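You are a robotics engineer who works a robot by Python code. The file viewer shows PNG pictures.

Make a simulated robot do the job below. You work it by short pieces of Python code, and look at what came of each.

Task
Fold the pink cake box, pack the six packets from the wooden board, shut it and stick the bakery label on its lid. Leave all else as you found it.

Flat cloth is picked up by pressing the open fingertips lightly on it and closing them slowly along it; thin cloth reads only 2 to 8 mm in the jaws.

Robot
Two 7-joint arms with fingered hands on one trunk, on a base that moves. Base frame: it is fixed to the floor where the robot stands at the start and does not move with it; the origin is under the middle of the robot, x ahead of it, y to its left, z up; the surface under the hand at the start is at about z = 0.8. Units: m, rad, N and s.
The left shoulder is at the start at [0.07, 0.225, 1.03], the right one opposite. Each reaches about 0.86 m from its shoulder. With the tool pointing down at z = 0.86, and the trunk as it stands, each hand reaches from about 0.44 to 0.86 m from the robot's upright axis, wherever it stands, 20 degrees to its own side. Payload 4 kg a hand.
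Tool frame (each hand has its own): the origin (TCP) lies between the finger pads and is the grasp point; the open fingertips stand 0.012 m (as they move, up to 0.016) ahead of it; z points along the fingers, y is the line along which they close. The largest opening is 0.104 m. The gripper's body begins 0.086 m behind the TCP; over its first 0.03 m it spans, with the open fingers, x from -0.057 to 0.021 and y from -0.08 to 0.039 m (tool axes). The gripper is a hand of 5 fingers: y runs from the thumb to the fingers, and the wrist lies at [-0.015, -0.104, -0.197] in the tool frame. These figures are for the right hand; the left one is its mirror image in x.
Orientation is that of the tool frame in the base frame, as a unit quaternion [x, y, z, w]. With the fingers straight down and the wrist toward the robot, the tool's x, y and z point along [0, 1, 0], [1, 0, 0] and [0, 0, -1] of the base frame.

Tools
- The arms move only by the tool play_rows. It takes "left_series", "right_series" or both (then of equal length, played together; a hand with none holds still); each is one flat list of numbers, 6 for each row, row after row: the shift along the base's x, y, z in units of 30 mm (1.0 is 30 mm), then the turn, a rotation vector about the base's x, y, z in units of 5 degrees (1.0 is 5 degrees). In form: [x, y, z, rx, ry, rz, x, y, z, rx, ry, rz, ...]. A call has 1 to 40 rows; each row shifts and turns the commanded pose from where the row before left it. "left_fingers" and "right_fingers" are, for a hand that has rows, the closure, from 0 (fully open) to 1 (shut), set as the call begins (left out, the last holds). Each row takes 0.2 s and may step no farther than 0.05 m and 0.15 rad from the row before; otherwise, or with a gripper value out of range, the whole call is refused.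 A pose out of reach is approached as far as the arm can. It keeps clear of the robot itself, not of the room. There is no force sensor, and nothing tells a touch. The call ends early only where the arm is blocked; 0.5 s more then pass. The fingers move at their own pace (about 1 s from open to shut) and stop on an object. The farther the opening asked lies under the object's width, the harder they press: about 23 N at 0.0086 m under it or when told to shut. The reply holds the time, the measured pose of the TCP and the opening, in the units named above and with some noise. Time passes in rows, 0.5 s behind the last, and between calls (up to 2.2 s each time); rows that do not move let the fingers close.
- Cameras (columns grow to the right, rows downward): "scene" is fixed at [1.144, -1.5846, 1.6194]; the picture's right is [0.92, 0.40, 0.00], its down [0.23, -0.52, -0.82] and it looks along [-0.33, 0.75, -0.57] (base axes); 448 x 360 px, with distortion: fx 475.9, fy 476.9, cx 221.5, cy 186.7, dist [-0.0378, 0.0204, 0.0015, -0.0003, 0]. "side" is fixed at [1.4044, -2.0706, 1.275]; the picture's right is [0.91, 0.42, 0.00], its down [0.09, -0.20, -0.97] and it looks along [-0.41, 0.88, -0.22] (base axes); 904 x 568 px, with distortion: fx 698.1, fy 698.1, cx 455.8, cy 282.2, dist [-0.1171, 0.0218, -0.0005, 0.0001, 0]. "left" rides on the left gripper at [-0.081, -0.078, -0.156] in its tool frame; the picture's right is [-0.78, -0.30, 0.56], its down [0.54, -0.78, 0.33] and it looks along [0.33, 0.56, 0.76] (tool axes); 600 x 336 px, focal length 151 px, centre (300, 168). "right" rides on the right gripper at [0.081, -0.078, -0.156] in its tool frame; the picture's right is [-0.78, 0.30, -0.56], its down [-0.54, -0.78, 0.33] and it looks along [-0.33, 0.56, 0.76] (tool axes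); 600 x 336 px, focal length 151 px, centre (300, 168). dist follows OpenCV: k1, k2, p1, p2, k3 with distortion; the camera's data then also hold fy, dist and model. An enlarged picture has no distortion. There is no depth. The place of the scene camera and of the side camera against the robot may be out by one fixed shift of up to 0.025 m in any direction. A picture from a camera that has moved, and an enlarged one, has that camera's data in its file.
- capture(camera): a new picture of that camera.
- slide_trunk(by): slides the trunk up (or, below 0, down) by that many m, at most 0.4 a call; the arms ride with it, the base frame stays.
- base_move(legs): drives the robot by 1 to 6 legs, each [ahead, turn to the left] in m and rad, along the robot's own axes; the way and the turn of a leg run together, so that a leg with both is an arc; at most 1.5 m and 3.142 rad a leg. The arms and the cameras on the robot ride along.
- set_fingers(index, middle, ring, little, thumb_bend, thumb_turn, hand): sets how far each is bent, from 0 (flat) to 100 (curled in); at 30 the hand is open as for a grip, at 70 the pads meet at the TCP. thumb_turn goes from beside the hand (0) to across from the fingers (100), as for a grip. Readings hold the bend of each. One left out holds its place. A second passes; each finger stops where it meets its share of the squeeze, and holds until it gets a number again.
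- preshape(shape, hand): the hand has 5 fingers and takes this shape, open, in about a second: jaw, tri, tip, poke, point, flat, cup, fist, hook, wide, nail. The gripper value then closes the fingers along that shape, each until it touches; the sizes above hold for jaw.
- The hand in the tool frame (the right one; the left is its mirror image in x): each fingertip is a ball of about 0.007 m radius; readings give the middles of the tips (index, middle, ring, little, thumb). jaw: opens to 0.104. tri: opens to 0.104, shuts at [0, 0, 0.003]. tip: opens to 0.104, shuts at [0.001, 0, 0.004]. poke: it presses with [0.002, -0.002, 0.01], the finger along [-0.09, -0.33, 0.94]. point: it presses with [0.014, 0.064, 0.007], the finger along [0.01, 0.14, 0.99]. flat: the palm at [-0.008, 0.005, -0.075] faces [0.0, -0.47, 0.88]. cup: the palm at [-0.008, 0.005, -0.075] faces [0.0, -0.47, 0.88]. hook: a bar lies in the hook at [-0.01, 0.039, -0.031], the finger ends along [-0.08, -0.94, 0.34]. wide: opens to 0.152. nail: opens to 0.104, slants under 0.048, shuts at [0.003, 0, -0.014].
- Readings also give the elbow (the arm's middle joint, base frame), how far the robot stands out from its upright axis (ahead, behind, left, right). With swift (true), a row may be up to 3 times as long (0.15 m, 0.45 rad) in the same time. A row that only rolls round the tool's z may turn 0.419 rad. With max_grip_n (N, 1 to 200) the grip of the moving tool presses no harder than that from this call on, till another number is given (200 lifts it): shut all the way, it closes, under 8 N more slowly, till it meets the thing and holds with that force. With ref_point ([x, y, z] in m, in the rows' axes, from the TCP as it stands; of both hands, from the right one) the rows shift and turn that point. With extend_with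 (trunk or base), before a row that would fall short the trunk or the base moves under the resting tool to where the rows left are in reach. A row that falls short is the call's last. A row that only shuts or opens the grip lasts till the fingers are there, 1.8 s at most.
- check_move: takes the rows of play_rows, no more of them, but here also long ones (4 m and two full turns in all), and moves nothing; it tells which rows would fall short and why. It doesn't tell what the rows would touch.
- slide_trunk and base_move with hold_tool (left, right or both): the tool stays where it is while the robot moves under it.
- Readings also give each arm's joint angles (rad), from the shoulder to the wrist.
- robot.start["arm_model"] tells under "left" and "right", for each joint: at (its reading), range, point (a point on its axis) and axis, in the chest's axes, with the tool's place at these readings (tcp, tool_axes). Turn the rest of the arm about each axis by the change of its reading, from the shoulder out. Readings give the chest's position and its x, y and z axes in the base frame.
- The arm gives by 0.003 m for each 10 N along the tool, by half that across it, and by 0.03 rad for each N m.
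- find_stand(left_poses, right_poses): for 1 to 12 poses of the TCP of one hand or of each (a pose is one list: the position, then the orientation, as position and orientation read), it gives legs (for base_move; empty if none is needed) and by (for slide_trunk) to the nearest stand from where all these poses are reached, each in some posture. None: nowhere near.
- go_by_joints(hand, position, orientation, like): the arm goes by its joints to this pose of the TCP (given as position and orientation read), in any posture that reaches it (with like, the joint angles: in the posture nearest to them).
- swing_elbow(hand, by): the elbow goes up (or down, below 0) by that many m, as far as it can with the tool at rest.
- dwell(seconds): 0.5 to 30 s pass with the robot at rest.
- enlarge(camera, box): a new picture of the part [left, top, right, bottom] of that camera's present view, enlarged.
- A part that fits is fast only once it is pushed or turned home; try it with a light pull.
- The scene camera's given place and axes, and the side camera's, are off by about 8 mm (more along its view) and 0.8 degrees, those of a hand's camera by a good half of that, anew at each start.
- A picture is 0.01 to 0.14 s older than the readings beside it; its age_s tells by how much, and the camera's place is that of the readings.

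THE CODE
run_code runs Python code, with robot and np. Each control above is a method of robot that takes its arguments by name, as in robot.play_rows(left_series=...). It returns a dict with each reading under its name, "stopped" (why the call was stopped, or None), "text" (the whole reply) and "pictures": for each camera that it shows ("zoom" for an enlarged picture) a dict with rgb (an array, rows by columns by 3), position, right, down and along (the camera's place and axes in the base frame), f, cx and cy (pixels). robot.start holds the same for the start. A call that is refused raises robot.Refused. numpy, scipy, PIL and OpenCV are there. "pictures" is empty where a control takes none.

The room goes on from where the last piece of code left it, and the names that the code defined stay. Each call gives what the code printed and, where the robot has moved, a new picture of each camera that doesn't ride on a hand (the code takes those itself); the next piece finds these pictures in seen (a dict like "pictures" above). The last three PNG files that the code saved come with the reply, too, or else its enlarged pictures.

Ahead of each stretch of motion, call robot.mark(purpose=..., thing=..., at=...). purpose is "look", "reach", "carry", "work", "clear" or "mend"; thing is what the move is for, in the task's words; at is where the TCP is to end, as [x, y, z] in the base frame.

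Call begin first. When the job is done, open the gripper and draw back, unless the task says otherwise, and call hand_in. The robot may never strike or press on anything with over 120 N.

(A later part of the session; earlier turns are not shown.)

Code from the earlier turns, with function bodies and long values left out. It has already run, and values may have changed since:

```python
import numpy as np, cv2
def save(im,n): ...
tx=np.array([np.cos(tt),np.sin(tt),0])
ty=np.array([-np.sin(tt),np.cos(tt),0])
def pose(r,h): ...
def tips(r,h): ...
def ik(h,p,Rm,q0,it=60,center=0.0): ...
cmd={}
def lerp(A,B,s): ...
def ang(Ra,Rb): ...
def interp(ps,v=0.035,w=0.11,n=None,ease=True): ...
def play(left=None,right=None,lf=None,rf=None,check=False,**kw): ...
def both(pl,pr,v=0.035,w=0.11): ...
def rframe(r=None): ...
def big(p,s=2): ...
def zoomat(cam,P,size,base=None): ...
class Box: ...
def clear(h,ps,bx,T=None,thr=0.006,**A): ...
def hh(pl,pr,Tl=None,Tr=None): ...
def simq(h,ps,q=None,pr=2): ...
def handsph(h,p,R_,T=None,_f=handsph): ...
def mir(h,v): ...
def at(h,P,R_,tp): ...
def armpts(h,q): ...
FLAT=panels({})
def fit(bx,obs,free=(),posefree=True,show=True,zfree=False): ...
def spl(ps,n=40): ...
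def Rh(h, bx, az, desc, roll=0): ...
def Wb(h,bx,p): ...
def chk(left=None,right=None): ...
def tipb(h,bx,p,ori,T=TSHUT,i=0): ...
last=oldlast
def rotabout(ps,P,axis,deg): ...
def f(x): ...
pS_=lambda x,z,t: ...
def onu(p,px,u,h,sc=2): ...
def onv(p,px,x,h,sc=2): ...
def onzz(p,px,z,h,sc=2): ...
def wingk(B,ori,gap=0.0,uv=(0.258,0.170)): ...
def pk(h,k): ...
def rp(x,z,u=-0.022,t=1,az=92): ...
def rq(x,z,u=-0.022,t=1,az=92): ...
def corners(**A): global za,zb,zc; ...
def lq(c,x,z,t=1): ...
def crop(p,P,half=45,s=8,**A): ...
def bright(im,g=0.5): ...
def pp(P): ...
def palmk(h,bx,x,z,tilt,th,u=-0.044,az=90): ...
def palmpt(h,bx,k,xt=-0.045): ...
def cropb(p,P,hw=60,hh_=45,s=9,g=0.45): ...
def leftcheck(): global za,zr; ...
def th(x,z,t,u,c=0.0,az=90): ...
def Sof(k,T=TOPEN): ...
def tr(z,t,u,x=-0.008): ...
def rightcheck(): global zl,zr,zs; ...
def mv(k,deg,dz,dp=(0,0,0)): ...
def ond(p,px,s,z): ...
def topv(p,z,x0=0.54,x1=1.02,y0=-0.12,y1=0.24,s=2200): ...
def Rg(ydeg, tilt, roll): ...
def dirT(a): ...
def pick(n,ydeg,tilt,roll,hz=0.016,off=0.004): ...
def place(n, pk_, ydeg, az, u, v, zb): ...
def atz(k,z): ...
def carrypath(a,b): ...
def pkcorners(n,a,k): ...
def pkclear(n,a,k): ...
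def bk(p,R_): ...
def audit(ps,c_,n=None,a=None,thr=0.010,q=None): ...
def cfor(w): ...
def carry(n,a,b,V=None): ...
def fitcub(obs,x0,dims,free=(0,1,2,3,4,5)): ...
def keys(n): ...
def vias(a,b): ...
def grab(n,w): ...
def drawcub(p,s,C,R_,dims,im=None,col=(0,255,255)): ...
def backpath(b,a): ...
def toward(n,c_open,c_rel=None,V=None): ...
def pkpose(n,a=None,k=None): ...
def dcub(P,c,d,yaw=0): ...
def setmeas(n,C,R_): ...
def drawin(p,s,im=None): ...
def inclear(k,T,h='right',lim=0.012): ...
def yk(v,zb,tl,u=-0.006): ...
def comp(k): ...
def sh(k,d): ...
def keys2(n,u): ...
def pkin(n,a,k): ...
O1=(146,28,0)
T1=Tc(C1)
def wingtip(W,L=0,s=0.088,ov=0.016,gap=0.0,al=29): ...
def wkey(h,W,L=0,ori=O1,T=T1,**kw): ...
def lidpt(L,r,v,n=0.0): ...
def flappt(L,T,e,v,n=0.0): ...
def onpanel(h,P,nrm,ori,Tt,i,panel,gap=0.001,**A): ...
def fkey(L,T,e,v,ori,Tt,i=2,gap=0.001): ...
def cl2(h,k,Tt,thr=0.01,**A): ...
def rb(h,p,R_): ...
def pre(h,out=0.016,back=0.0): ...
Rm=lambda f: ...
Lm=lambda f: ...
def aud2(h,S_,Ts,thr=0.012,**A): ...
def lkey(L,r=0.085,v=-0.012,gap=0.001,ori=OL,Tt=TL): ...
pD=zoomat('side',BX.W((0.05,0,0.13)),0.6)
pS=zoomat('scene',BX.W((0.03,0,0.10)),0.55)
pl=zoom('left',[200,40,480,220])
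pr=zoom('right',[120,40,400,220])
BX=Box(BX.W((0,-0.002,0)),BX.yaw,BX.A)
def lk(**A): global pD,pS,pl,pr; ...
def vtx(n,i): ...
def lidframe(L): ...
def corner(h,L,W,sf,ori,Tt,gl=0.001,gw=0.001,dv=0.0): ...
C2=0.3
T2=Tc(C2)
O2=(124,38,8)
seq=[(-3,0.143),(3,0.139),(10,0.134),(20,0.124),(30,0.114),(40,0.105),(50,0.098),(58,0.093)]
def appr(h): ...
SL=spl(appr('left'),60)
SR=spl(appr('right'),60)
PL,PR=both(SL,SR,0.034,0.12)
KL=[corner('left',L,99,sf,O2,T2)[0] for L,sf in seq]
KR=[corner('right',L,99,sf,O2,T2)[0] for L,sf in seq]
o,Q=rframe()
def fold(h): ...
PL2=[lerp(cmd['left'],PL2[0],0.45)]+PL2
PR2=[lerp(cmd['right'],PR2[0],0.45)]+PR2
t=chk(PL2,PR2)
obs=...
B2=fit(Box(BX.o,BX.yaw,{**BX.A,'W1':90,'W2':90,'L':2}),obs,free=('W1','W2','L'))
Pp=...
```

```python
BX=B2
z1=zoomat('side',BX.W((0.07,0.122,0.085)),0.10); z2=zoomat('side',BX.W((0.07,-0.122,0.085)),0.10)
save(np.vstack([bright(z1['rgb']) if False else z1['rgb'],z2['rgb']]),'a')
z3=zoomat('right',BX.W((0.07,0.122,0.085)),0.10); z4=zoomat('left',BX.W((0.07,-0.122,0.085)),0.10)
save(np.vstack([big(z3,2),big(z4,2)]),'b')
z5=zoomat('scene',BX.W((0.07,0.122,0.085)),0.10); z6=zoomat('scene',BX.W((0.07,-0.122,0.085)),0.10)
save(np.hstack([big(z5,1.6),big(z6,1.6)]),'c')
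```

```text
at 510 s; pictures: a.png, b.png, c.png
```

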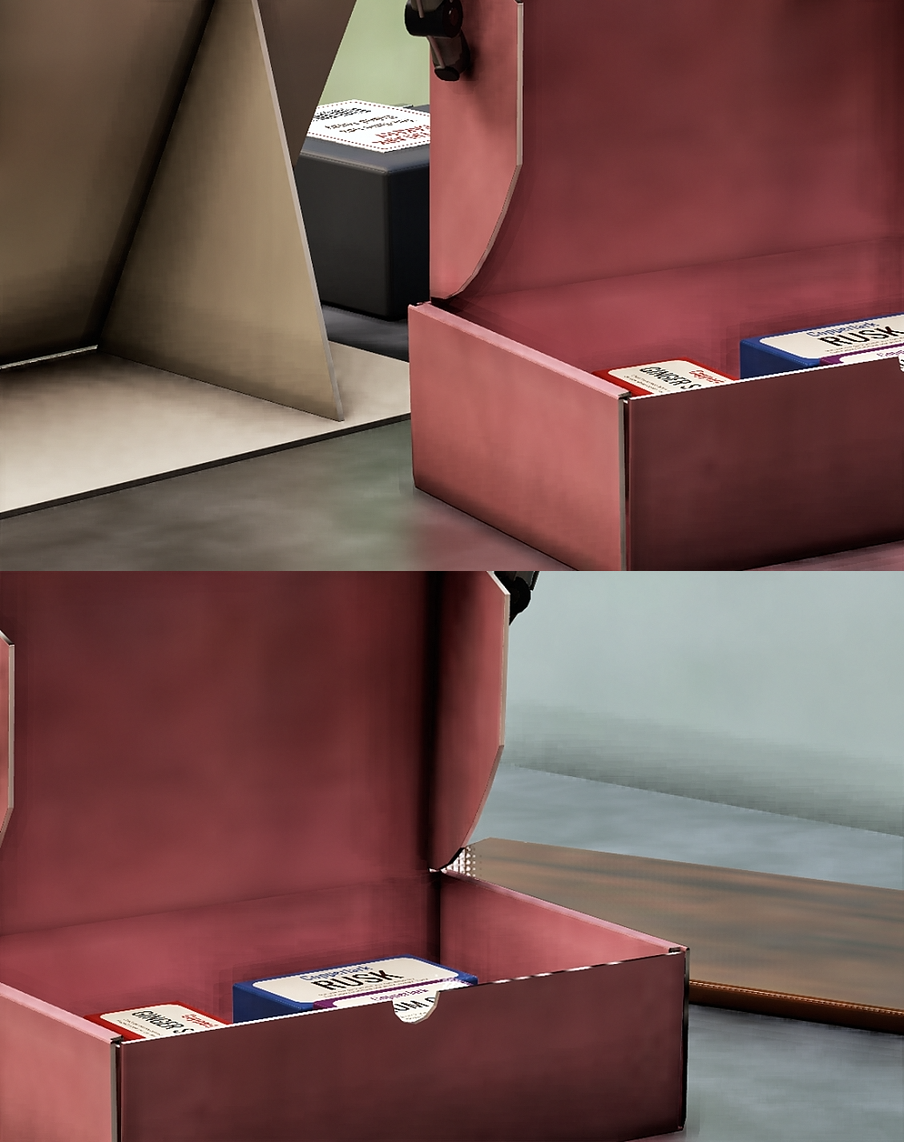

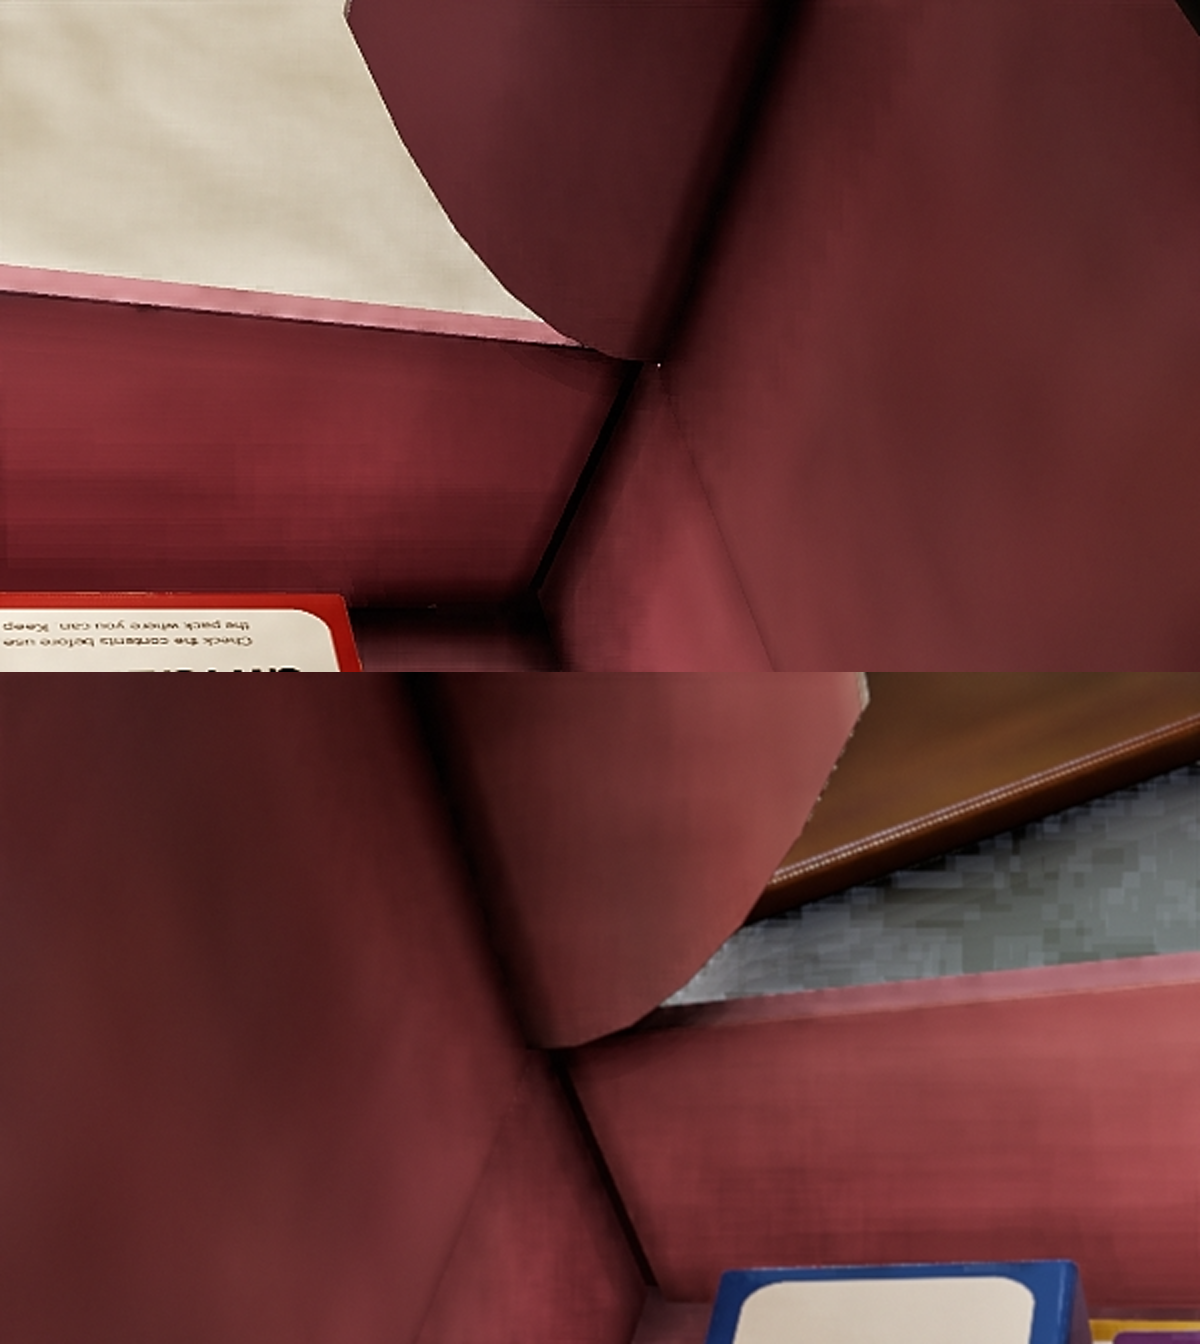

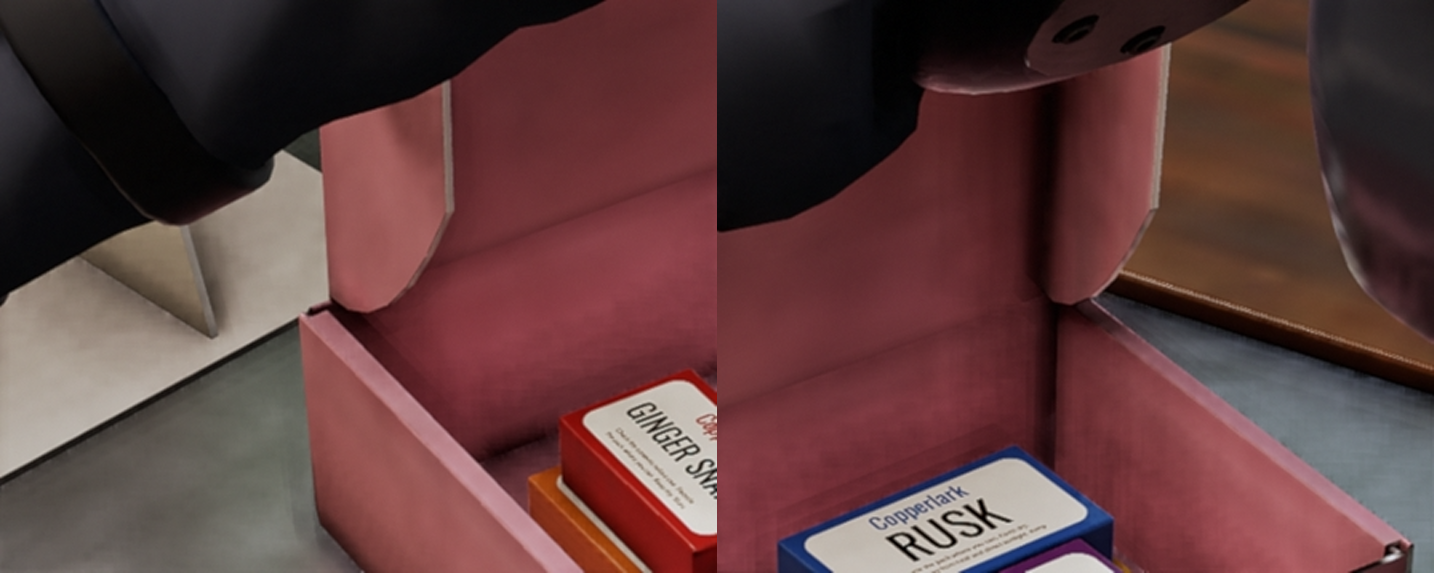

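```python
def slant(ori,Tt,i0=3,i1=6):
    k=tipb('left',BX,(0,0,0),ori,Tt,0); Pp,r,lab=handsph('left',*k,Tt); Lc=BX.loc(Pp[:9]); d=Lc[i0]-Lc[i1]; return round(float(np.degrees(np.arctan2(-d[0],d[2]))),1)
for ori in (O2,(134,34,6),(138,32,4),(138,30,0),(134,30,0),(140,34,0),(130,32,-4),(142,30,6)):
    print(ori,'slant',slant(ori,T2),'turn',round(np.degrees(ang(Rh('left',BX,*ori),Rh('left',BX,*O2)))))
    for L,sf in ((2,0.145),(15,0.135),(30,0.12),(45,0.103),(58,0.093)):
        k,inf=corner('left',L,97,sf,ori,T2,gl=0.002); print('     ',L,inf,cl2('left',k,T2,0.004,L=L,W1=97,W2=97,T=58))
```

```text
(124, 38, 8) slant 19.1 turn 0
      2 {'d': 0.034, 's': 0.112, 'vf': 0.063, 'zt': 0.185, 'n': np.float64(0.016)} {'L:f0': 2, 'T:f0': 2, 'W1:thtip': 1}
      15 {'d': 0.044, 's': 0.114, 'vf': 0.061, 'zt': 0.173, 'n': np.float64(0.012)} {'L:f0': 2, 'L:f0tip': 3, 'T:f0': 2, 'W1:thtip': 1}
      30 {'d': 0.05, 's': 0.114, 'vf': 0.061, 'zt': 0.148, 'n': np.float64(0.01)} {'L:f0tip': 2, 'W1:thtip': 1, 'W1:th': 4}
      45 {'d': 0.049, 's': 0.113, 'vf': 0.061, 'zt': 0.119, 'n': np.float64(0.01)} {'L:f0tip': 2, 'W1:thtip': 1, 'W1:th': 3}
      58 {'d': 0.045, 's': 0.116, 'vf': 0.061, 'zt': 0.097, 'n': np.float64(0.01)} {'L:f0tip': 2, 'W1:thtip': 1, 'W1:th': 3}
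(134, 34, 6) slant 26.8 turn 10
      2 {'d': 0.038, 's': 0.106, 'vf': 0.072, 'zt': 0.18, 'n': np.float64(0.019)} {'L:f0': 2, 'T:f0': 2, 'W1:thtip': 1}
      15 {'d': 0.048, 's': 0.11, 'vf': 0.07, 'zt': 0.168, 'n': np.float64(0.016)} {'L:f0': 2, 'T:f0': 2, 'W1:thtip': 1}
      30 {'d': 0.058, 's': 0.113, 'vf': 0.069, 'zt': 0.143, 'n': np.float64(0.01)} {'L:f0': 3, 'L:f0tip': 2, 'W1:thtip': 1}
      45 {'d': 0.058, 's': 0.113, 'vf': 0.069, 'zt': 0.114, 'n': np.float64(0.01)} {'L:f0tip': 2, 'W1:thtip': 1, 'W1:th': 4}
      58 {'d': 0.054, 's': 0.118, 'vf': 0.07, 'zt': 0.092, 'n': np.float64(0.01)} {'L:f0tip': 2, 'W1:thtip': 1, 'W1:th': 3}
(138, 32, 4) slant 30.4 turn 14
      2 {'d': 0.036, 's': 0.104, 'vf': 0.075, 'zt': 0.177, 'n': np.float64(0.021)} {'L:f0': 2, 'T:f0': 2, 'W1:thtip': 1}
      15 {'d': 0.048, 's': 0.108, 'vf': 0.073, 'zt': 0.166, 'n': np.float64(0.018)} {'L:f0': 2, 'T:f0': 2, 'W1:thtip': 1}
      30 {'d': 0.06, 's': 0.111, 'vf': 0.072, 'zt': 0.14, 'n': np.float64(0.011)} {'L:f0': 3, 'L:f0tip': 2, 'T:f0': 3, 'W1:thtip': 1}
      45 {'d': 0.06, 's': 0.112, 'vf': 0.072, 'zt': 0.111, 'n': np.float64(0.01)} {'L:f0tip': 2, 'W1:thtip': 1, 'W1:th': 4}
      58 {'d': 0.056, 's': 0.118, 'vf': 0.072, 'zt': 0.089, 'n': np.float64(0.01)} {'L:f0tip': 2, 'W1:thtip': 1, 'W1:th': 3}
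(138, 30, 0) slant 33.3 turn 14
      2 {'d': 0.03, 's': 0.101, 'vf': 0.073, 'zt': 0.175, 'n': np.float64(0.023)} {'L:f0': 2, 'T:f0': 2, 'W1:thtip': 1}
      15 {'d': 0.042, 's': 0.104, 'vf': 0.071, 'zt': 0.164, 'n': np.float64(0.019)} {'L:f0': 2, 'T:f0': 2, 'W1:thtip': 1}
      30 {'d': 0.055, 's': 0.106, 'vf': 0.07, 'zt': 0.139, 'n': np.float64(0.012)} {'L:f0': 2, 'L:f0tip': 3, 'T:f0': 3, 'W1:thtip': 1}
      45 {'d': 0.059, 's': 0.107, 'vf': 0.069, 'zt': 0.109, 'n': np.float64(0.01)} {'L:f0tip': 2, 'W1:thtip': 1, 'W1:th': 4}
      58 {'d': 0.056, 's': 0.112, 'vf': 0.069, 'zt': 0.087, 'n': np.float64(0.01)} {'L:f0tip': 2, 'W1:thtip': 1, 'W1:th': 3}
(134, 30, 0) slant 31.9 turn 12
      2 {'d': 0.026, 's': 0.101, 'vf': 0.07, 'zt': 0.175, 'n': np.float64(0.023)} {'L:f0': 2, 'T:f0': 2, 'W1:thtip': 1}
      15 {'d': 0.039, 's': 0.103, 'vf': 0.068, 'zt': 0.164, 'n': np.float64(0.019)} {'L:f0': 2, 'T:f0': 2, 'W1:thtip': 1}
      30 {'d': 0.053, 's': 0.104, 'vf': 0.066, 'zt': 0.138, 'n': np.float64(0.011)} {'L:f0': 2, 'L:f0tip': 2, 'T:f0': 3, 'W1:thtip': 1}
      45 {'d': 0.056, 's': 0.104, 'vf': 0.066, 'zt': 0.109, 'n': np.float64(0.01)} {'L:f0tip': 2, 'W1:thtip': 1, 'W1:th': 4}
      58 {'d': 0.054, 's': 0.109, 'vf': 0.066, 'zt': 0.087, 'n': np.float64(0.01)} {'L:f0tip': 2, 'W1:thtip': 1, 'W1:th': 3}
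(140, 34, 0) slant 30.4 turn 14
      2 {'d': 0.036, 's': 0.107, 'vf': 0.072, 'zt': 0.18, 'n': np.float64(0.021)} {'L:f0': 2, 'T:f0': 2, 'W1:thtip': 1}
      15 {'d': 0.046, 's': 0.11, 'vf': 0.071, 'zt': 0.169, 'n': np.float64(0.018)} {'L:f0': 2, 'T:f0': 2, 'W1:thtip': 1, 'W1:th': 4}
      30 {'d': 0.058, 's': 0.113, 'vf': 0.069, 'zt': 0.143, 'n': np.float64(0.011)} {'L:f0': 3, 'L:f0tip': 2, 'T:f0': 3, 'W1:thtip': 1, 'W1:th': 3}
      45 {'d': 0.058, 's': 0.114, 'vf': 0.069, 'zt': 0.114, 'n': np.float64(0.01)} {'L:f0tip': 2, 'W1:thtip': 1, 'W1:th': 2}
      58 {'d': 0.054, 's': 0.119, 'vf': 0.07, 'zt': 0.092, 'n': np.float64(0.01)} {'L:th': 2, 'L:f0tip': 2, 'T:th': 3, 'W1:thtip': 1, 'W1:th': 2}
(130, 32, -4) slant 30.0 turn 12
      2 {'d': 0.02, 's': 0.104, 'vf': 0.063, 'zt': 0.178, 'n': np.float64(0.022)} {'L:f0': 2, 'T:f0': 2, 'W1:thtip': 1}
      15 {'d': 0.032, 's': 0.104, 'vf': 0.061, 'zt': 0.167, 'n': np.float64(0.018)} {'L:f0': 2, 'T:f0': 2, 'W1:thtip': 1}
      30 {'d': 0.045, 's': 0.103, 'vf': 0.06, 'zt': 0.141, 'n': np.float64(0.011)} {'L:f0': 3, 'L:f0tip': 2, 'T:f0': 4, 'W1:thtip': 1, 'W1:th': 4}
      45 {'d': 0.048, 's': 0.101, 'vf': 0.059, 'zt': 0.112, 'n': np.float64(0.01)} {'L:f0tip': 2, 'W1:thtip': 1, 'W1:th': 3}
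      58 {'d': 0.047, 's': 0.104, 'vf': 0.06, 'zt': 0.09, 'n': np.float64(0.01)} {'L:th': 3, 'L:f0tip': 2, 'W1:thtip': 1, 'W1:th': 3}
(142, 30, 6) slant 33.1 turn 19
      2 {'d': 0.039, 's': 0.101, 'vf': 0.082, 'zt': 0.174, 'n': np.float64(0.023)} {'L:f0': 2, 'T:f0': 2, 'W1:thtip': 1}
      15 {'d': 0.051, 's': 0.106, 'vf': 0.08, 'zt': 0.164, 'n': np.float64(0.019)} {'L:f0': 2, 'T:f0': 2, 'W1:thtip': 1}
      30 {'d': 0.063, 's': 0.11, 'vf': 0.079, 'zt': 0.138, 'n': np.float64(0.012)} {'L:f0': 2, 'L:f0tip': 3, 'T:f0': 3, 'W1:thtip': 1}
      45 {'d': 0.065, 's': 0.113, 'vf': 0.078, 'zt': 0.109, 'n': np.float64(0.01)} {'L:f0tip': 2, 'W1:thtip': 1}
      58 {'d': 0.061, 's': 0.12, 'vf': 0.079, 'zt': 0.086, 'n': np.float64(0.01)} {'L:f0tip': 2, 'W1:thtip': 1, 'W1:th': 4}
at 510 s; pictures: none, as the robot has not moved
```

```python
O3=(135,30,0)
EH={h:pose(last,h)[0]-cmd[h][0] for h in('left','right')}; EH['left']*=0.6; EH['right']*=0.85
TT={h:np.array(last[h+'_fingertips'],float)*([1,1,1] if h=='right' else [-1,1,1]) for h in('left','right')}
print({h:(EH[h]@BX.R).round(4) for h in EH},TT['left'][[0,4]],TT['right'][[0,4]],T2[[0,4]])
def ck(h,L,W,sf,ori,gl=0.002):
    k,inf=corner(h,L,W,sf,ori,T2,gl=gl); return (k[0]-EH[h],k[1])
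def stepA(h):
    k1=ck(h,2,94,0.148,O3,0.004)
    return [lerp(cmd[h],k1,0.3),lerp(cmd[h],k1,0.7),k1]+[ck(h,L,W,sf,O3) for L,W,sf in ((3,95,0.144),(6,97,0.139),(11,99,0.134),(16,100,0.130),(19,100,0.128))]
AL,AR=stepA('left'),stepA('right'); t=chk(AL,AR); print(t)
print([BX.loc(k[0]+k[1]@mir('left',T2[0])).round(3).tolist() for k in AL])
if 'every row' in t:
    robot.mark(purpose='work',thing='lid',at=AR[-1][0].round(3).tolist())
    play(AL,AR)
    for h in('left','right'): print(h,BX.loc(tips(last,h))[[0,4]].round(4).tolist(),last[h+'_bend'])
    lk(W1=98,W2=98,L=19)
```

```text
{'left': array([ 0.001,  0.001, -0.   ]), 'right': array([-0.003, -0.001,  0.002])} [[ 0.005  0.043  0.004]
 [-0.002 -0.045  0.002]] [[ 0.006  0.044  0.004]
 [-0.002 -0.045  0.003]] [[ 0.006  0.043  0.006]
 [ 0.    -0.044  0.005]]
every row is in reach
[[0.101, 0.067, 0.217], [0.101, 0.07, 0.221], [0.101, 0.071, 0.223], [0.099, 0.071, 0.22], [0.092, 0.069, 0.215], [0.08, 0.068, 0.21], [0.068, 0.066, 0.205], [0.06, 0.066, 0.202]]
left pos [ 0.63  -0.647  0.985] err mm [-1.1  1.  -0.4] rot [ 0.   0.1 -0. ] w 0.071 q [-0.04  0.8  -0.42  2.13 -2.15  0.47  2.83] elb [ 0.778 -1.127  1.086]
right pos [ 0.736 -0.48   0.984] err mm [2.9 0.1 0.8] rot [ 0.  -0.4  0.2] w 0.0728 q [ 0.54  0.98 -1.22  2.16 -0.14 -0.42  1.07] elb [ 1.185 -0.268  1.154]
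left [[0.061, 0.0666, 0.2026], [0.0119, 0.1234, 0.1571]] [42.0, 42.0, 42.0, 42.0, 43.0, 99.0]
right [[0.0616, -0.0677, 0.2018], [0.0125, -0.1268, 0.156]] [42.0, 42.0, 42.0, 43.0, 42.0, 99.0]
at 512 s; pictures: scene, side, a.png, b.png, c.png
```

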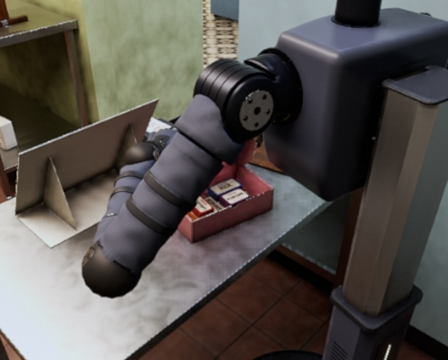

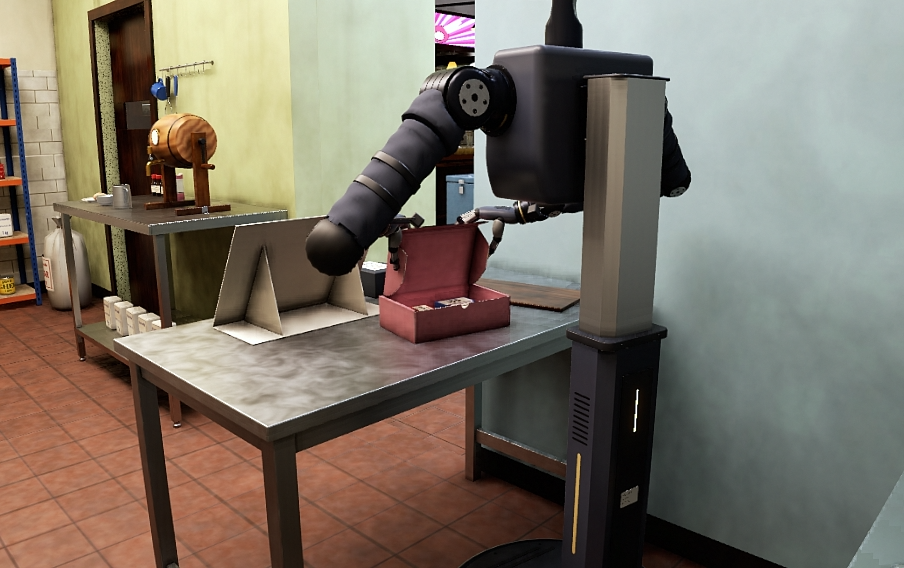

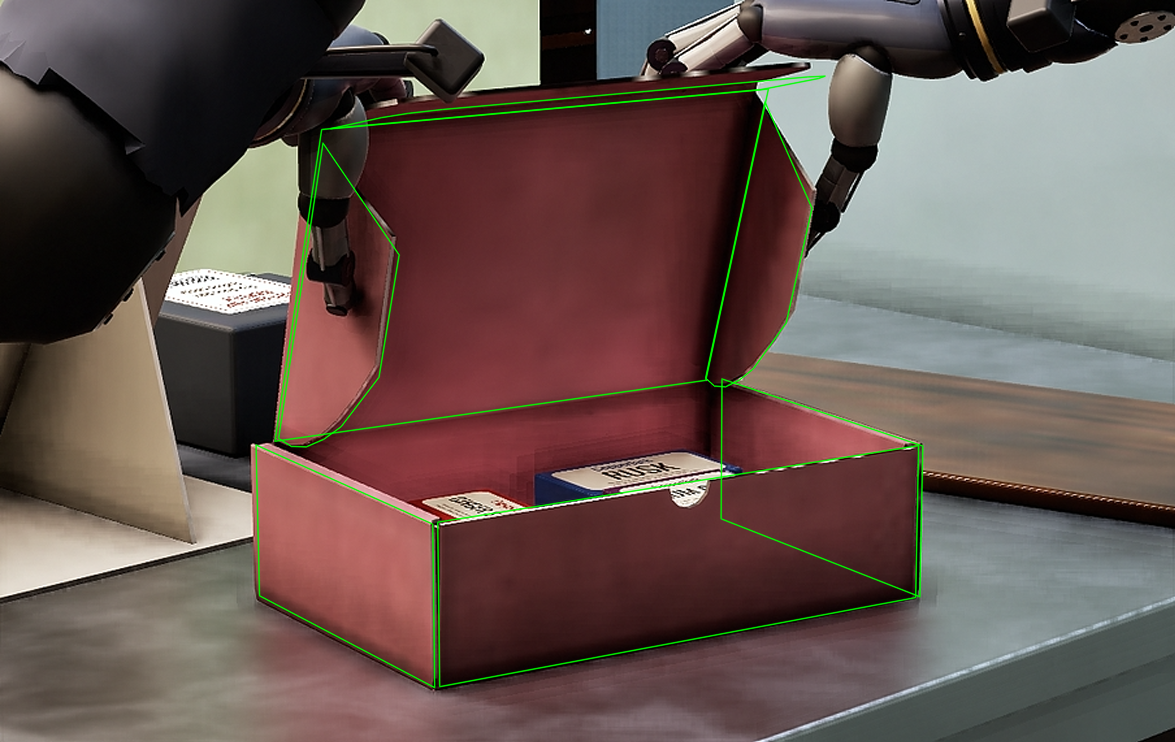

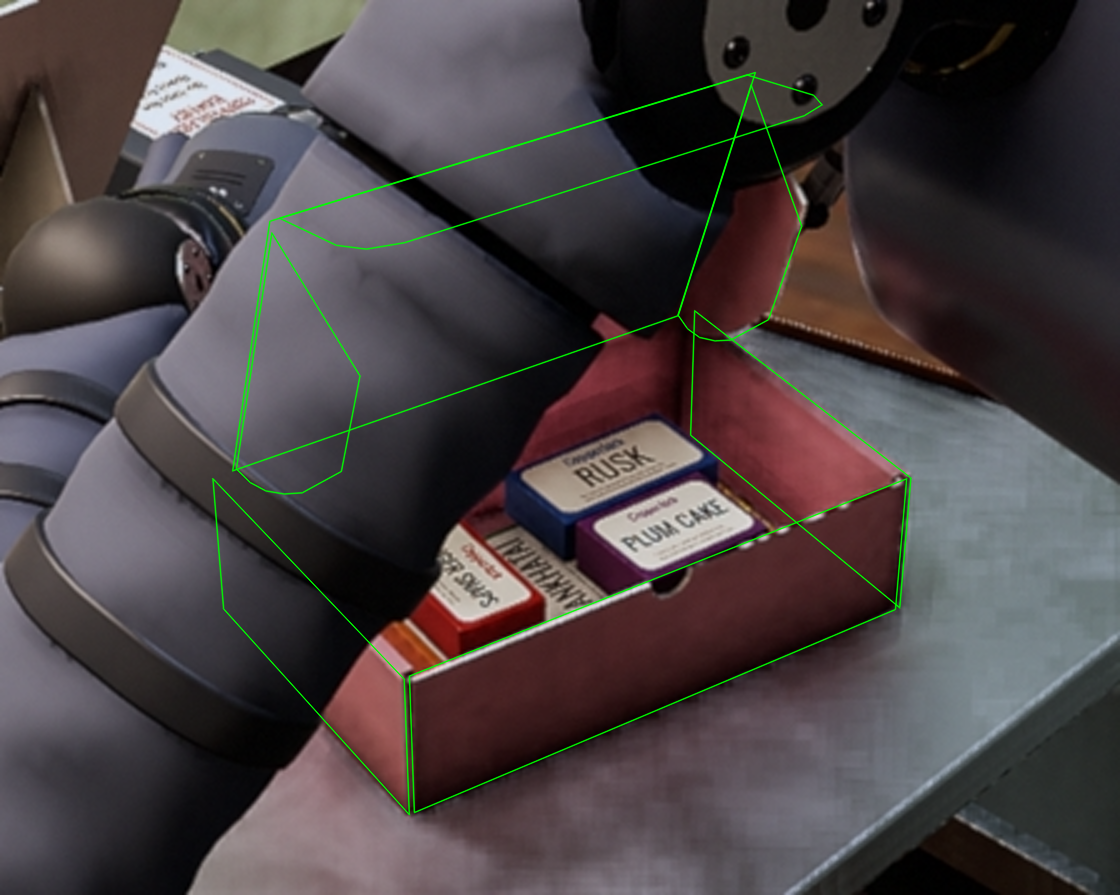

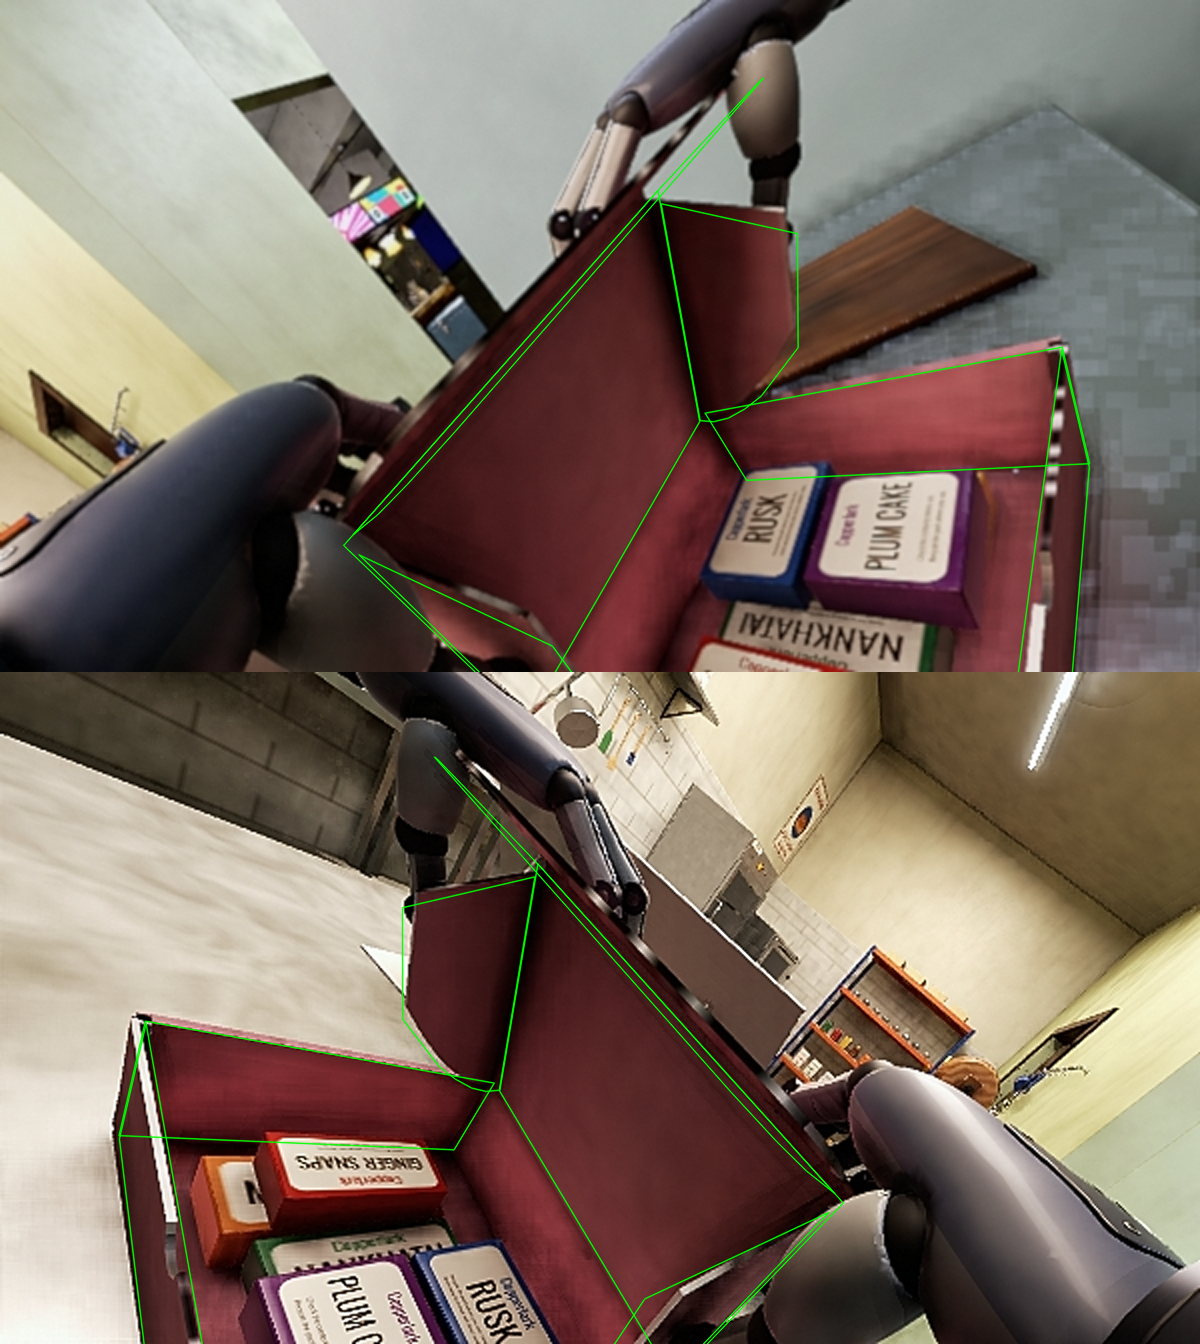

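```python
O4=(127,37,4); bl=lambda f: tuple(np.array(O3)*(1-f)+np.array(O4)*f)
seq=((23,100,0.125,0),(31,100,0.119,0.2),(39,99,0.111,0.55),(47,98,0.103,0.85),(53,98,0.098,1),(57,98,0.096,1))
for L,W,sf,f in seq:
    k,inf=corner('left',L,W,sf,bl(f),T2,gl=0.001); print(L,inf,cl2('left',k,T2,0.005,L=L,W1=W,W2=W,T=58))
AL=[ck('left',L,W,sf,bl(f),0.001) for L,W,sf,f in seq]; AR=[ck('right',L,W,sf,bl(f),0.001) for L,W,sf,f in seq]; t=chk(AL,AR); print(t)
if 'every row' in t:
    play(AL,AR)
    for h in('left','right'): print(h,BX.loc(tips(last,h))[[0,4]].round(4).tolist(),last[h+'_bend'])
    lk(W1=96,W2=96,L=56)
```

```text
23 {'d': 0.047, 's': 0.102, 'vf': 0.065, 'zt': 0.15, 'n': np.float64(0.015)} {'L:f0': 1, 'L:f0tip': 5, 'T:f0': 1, 'W1:thtip': 1, 'W1:th': 5}
31 {'d': 0.055, 's': 0.106, 'vf': 0.063, 'zt': 0.137, 'n': np.float64(0.009)} {'L:f0': 2, 'L:f0tip': 1, 'T:f0': 3, 'W1:thtip': 1, 'W1:th': 4}
39 {'d': 0.054, 's': 0.11, 'vf': 0.061, 'zt': 0.126, 'n': np.float64(0.009)} {'L:f0tip': 1, 'W1:thtip': 1, 'W1:th': 3}
47 {'d': 0.051, 's': 0.112, 'vf': 0.061, 'zt': 0.113, 'n': np.float64(0.009)} {'L:f0tip': 1, 'W1:thtip': 1, 'W1:th': 3}
53 {'d': 0.049, 's': 0.114, 'vf': 0.06, 'zt': 0.104, 'n': np.float64(0.009)} {'L:th': 2, 'L:f0tip': 1, 'W1:thtip': 1, 'W1:th': 2}
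57 {'d': 0.047, 's': 0.116, 'vf': 0.06, 'zt': 0.098, 'n': np.float64(0.009)} {'L:th': 2, 'L:f0tip': 1, 'W1:thtip': 1, 'W1:th': 2}
every row is in reach
left pos [ 0.676 -0.67   0.922] err mm [ 1.1  2.1 -0.4] rot [ 0.3 -0.   0.3] w 0.0717 q [-0.14  0.78 -0.43  2.08 -2.01  0.54  2.61] elb [ 0.798 -1.136  1.079]
right pos [ 0.775 -0.51   0.921] err mm [ 1.8 -0.   1.2] rot [0.2 0.1 0.2] w 0.0636 q [ 0.53  0.98 -1.35  2.11 -0.08 -0.35  0.99] elb [ 1.184 -0.268  1.148]
left [[0.006, 0.0614, 0.1349], [-0.0385, 0.1216, 0.0995]] [44.0, 44.0, 49.0, 49.0, 41.0, 99.0]
right [[0.0079, -0.0639, 0.1334], [-0.0333, -0.1215, 0.1009]] [46.0, 47.0, 50.0, 50.0, 44.0, 100.0]
at 514 s; pictures: scene, side, a.png, b.png, c.png
```

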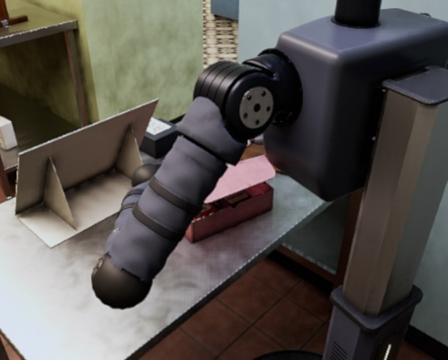

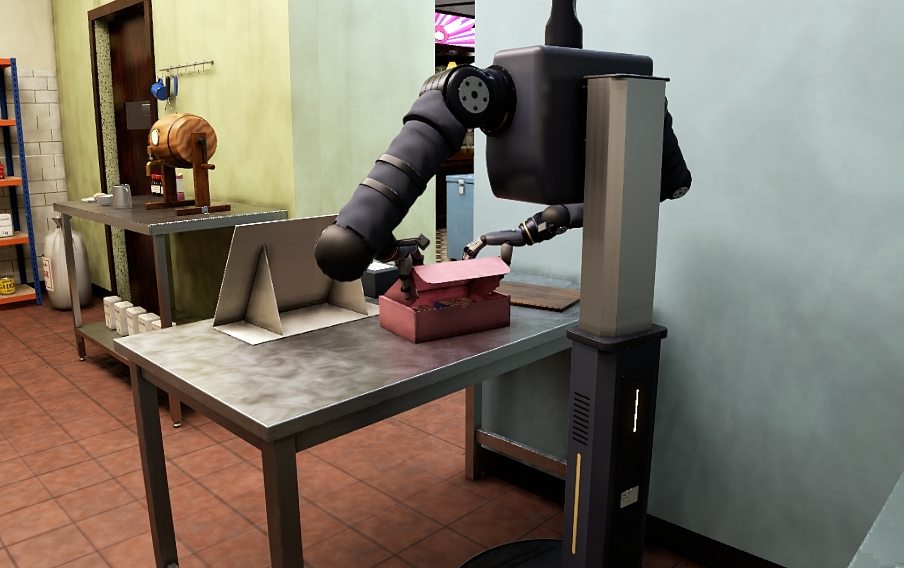

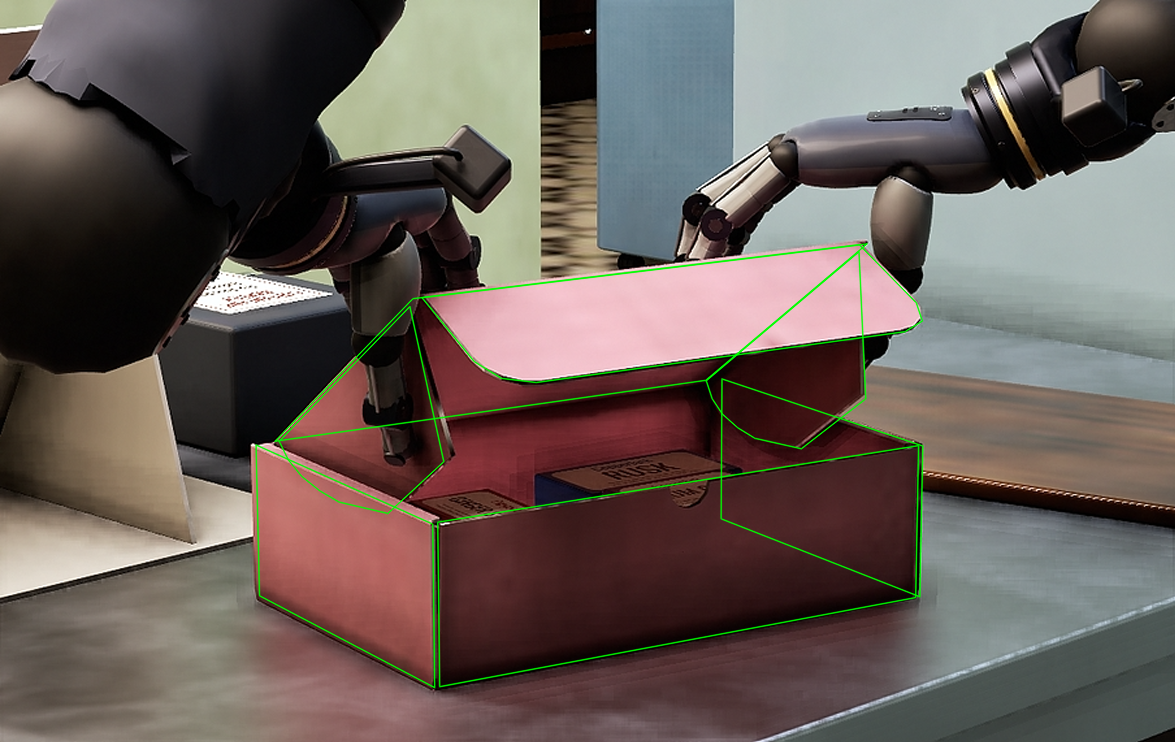

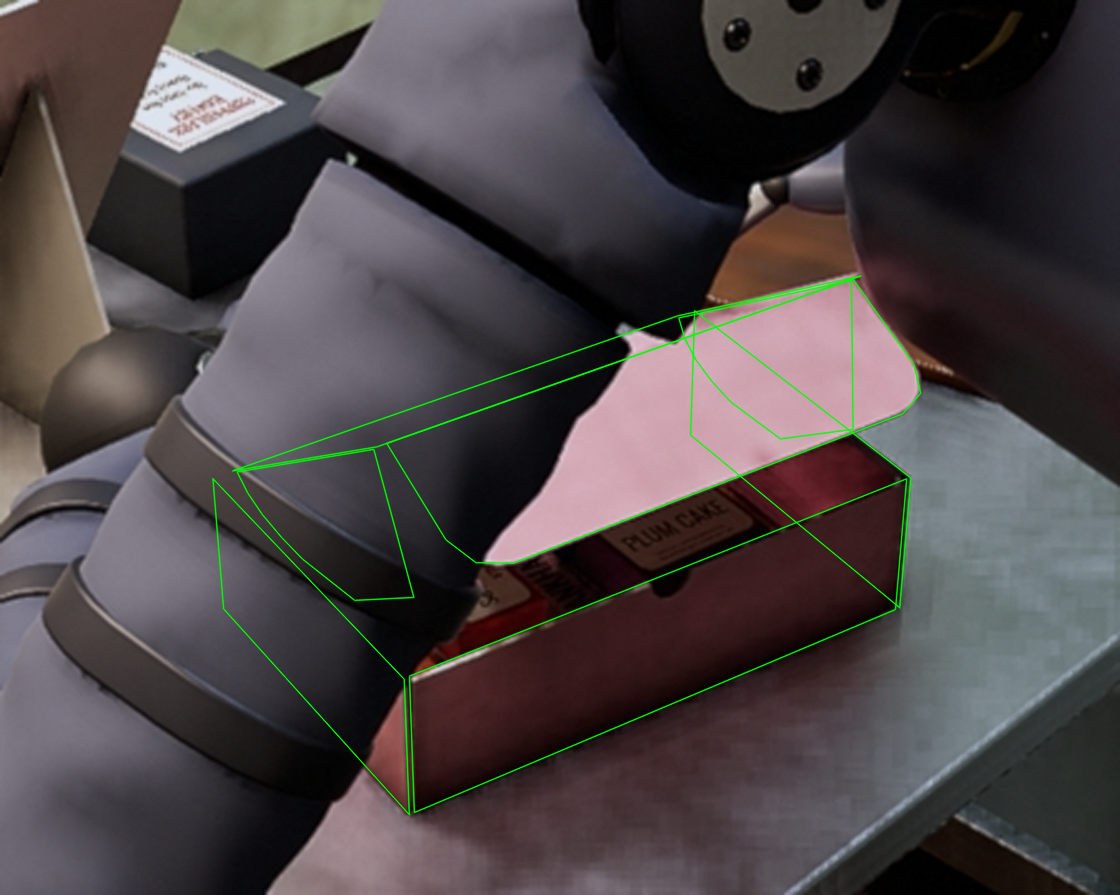

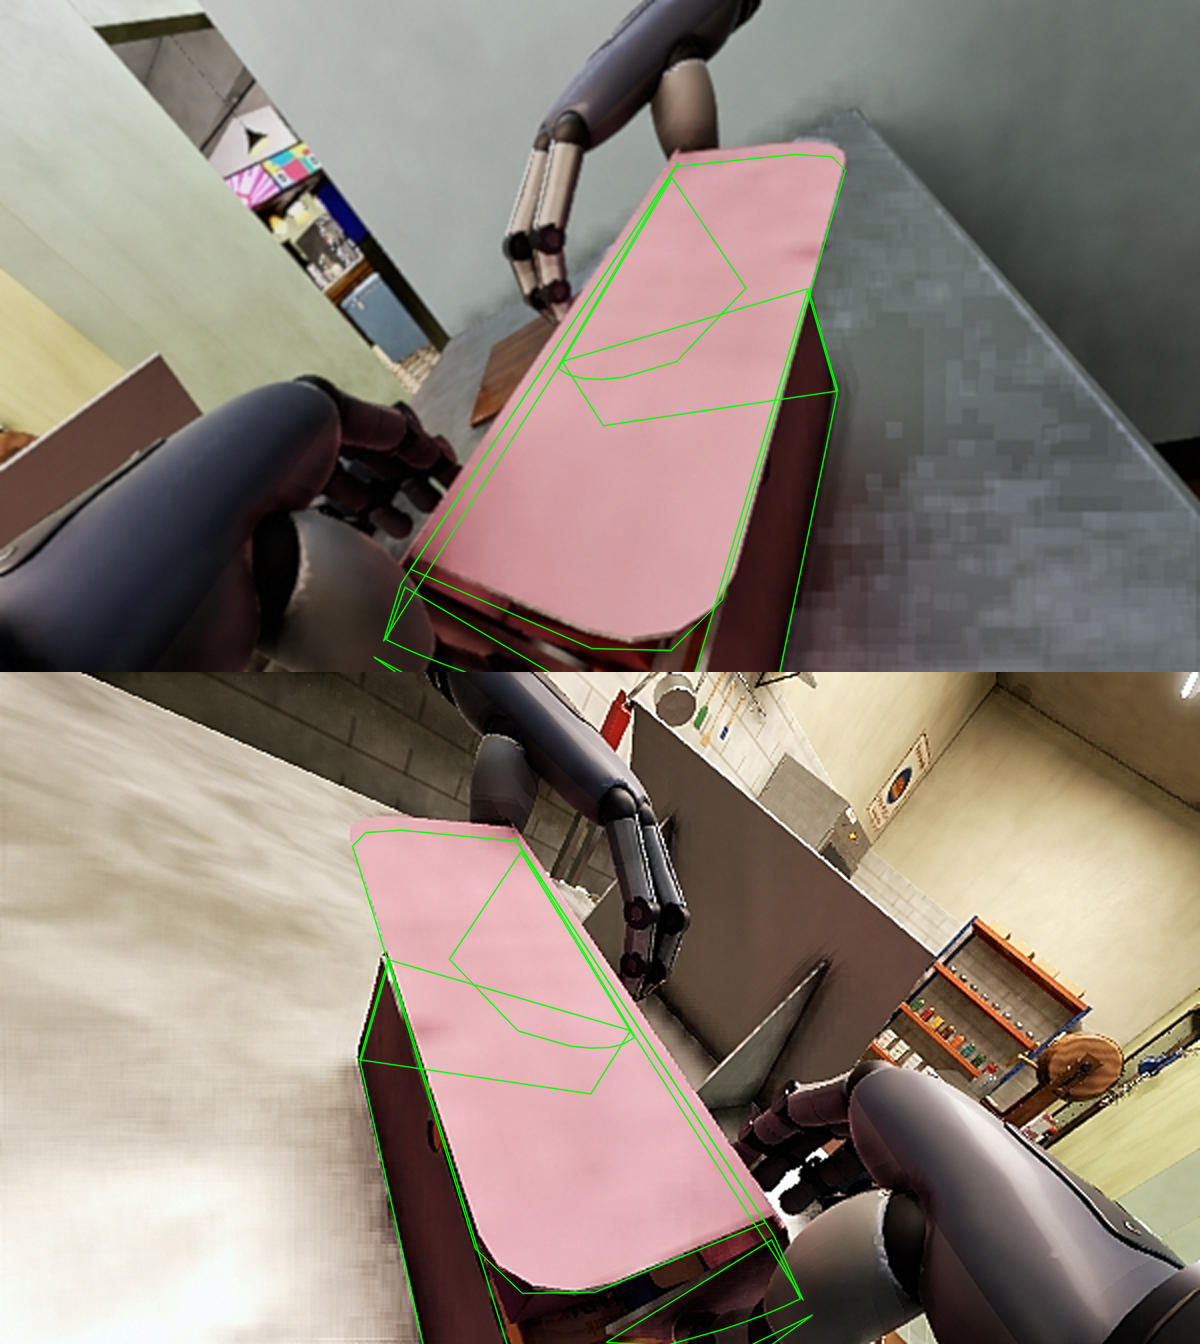

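```python
BX.A.update(L=55.5,W1=90,W2=90,T=58)
Tl=np.array(last['left_fingertips'],float)*[-1,1,1]; Tr=np.array(last['right_fingertips'],float)
print(Tl,Tr); print(clear('left',pose(last,'left'),BX,None,0.004),clear('right',pose(last,'right'),BX,None,0.004))
OL=(110,54,2); l0=cmd['left']; Pi=l0[0]+l0[1]@mir('left',Tl[0])
def lk2(L,ori=OL,push=0.0):
    P=rotabout((Pi,np.eye(3)),BX.W((0.085,0,0.0745)),BX.R[:,1],-(L-55.5))[0]; l=np.radians(L)
    return at('left',P-push*BX.R@np.array([np.cos(l),0,np.sin(l)]),Rh('left',BX,*ori),Tl[0])
for L in (55.5,60,70,80,90):
    k=lk2(L); print(L,BX.loc(k[0]+k[1]@mir('left',Tl[4])).round(3),cl2('left',k,Tl,0.006,L=L,T=95))
r0=cmd['right']; VC=0.02
f0=fkey(59,58,0.056,VC,O1,T1,gap=0.008)[0]; Rm=lambda f: lerp(r0,f0,f)[1]; tp=lambda p,f: at('right',BX.W(p),Rm(f),T2[0])
print(BX.loc(f0[0]+f0[1]@T1[0]))
VR=[r0,tp((0.006,-0.080,0.150),0),tp((-0.035,-0.085,0.190),0.25),tp((-0.085,-0.045,0.198),0.75),tp((-0.108,0.02,0.182),1),f0]
SR=spl(VR,50); print(aud2('right',SR[4:],[T1,T2],0.012),aud2('right',SR[:5],[Tr],0.005))
VL=[l0,lerp(l0,lk2(55.5),0.5),lk2(55.5),lk2(59)]; SL=spl(VL,30); print(aud2('left',SL[:20],[Tl],0.005))
PL,PR=both(SL,SR,0.03,0.12)
FS=((59.5,66,0.056),(60,78,0.056),(60,90,0.056),(60,102,0.055),(60.5,110,0.054))
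FR=[fkey(L,T,e,VC,O1,T1)[0] for L,T,e in FS]; FL=[lk2(L) for L,T,e in FS]
print(len(PL),chk(PL+FL+[lk2(69.5)],PR+FR+[fkey(69.5,105,0.044,VC,O1,T1)[0]]),[hh(a_,b_,Tl,T1) for a_,b_ in zip(PL[::2]+FL,PR[::2]+FR)])
```

```text
[[ 0.005  0.039  0.003]
 [-0.011  0.042  0.004]
 [-0.028  0.035  0.   ]
 [-0.044  0.036 -0.012]
 [-0.001 -0.043  0.003]] [[ 0.006  0.039  0.004]
 [-0.01   0.038  0.003]
 [-0.027  0.033  0.001]
 [-0.042  0.035 -0.012]
 [-0.    -0.038  0.003]]
{'L:th': -1, 'L:f0tip': -3, 'T:th': 4, 'W1:thtip': -8, 'W1:th': -4} {'L:f1tip': 3, 'L:th': 1, 'L:f0tip': -3, 'W2:thtip': -8, 'W2:th': -4}
55.5 [-0.019  0.142  0.124] {'L:f1tip': 6, 'L:f0tip': -3}
60 [-0.023  0.142  0.117] {'L:f1tip': 5, 'L:f0tip': -3}
70 [-0.032  0.142  0.102] {'L:f1tip': 2, 'L:f0tip': -3}
80 [-0.037  0.142  0.085] {'L:f1tip': -1, 'L:f2tip': 4, 'L:f0tip': -3}
90 [-0.039  0.142  0.068] {'L:f1tip': -4, 'L:f2tip': -1, 'L:f0tip': -3, 'S1:thtip': 1, 'P1:thtip': 1}
[-0.132  0.049  0.145]
{'L:f0tip': 9, 'T:thtip': 9, 'T:f1tip': 0, 'T:f2tip': -3, 'T:f0tip': 10, 'T:f3tip': 9} {'L:f1tip': 3, 'L:th': 0, 'L:f0tip': -3, 'W2:thtip': -7, 'W2:th': -5}
{'L:f1tip': 5, 'L:th': 2, 'L:f0tip': -3, 'W1:thtip': -5, 'W1:th': -2}
11 every row is in reach [(118, 'f0tip', 'f0tip'), (141, 'f0tip', 'f0tip'), (135, 'f0', 'f0tip'), (112, 'f0', 'f0tip'), (99, 'f0', 'f1tip'), (107, 'f0', 'f2tip'), (102, 'f0tip', 'f2tip'), (97, 'f0tip', 'f2tip'), (92, 'f0tip', 'f2tip'), (84, 'f0tip', 'f2tip'), (78, 'f0tip', 'f1tip')]
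at 514 s; pictures: scene, side
```

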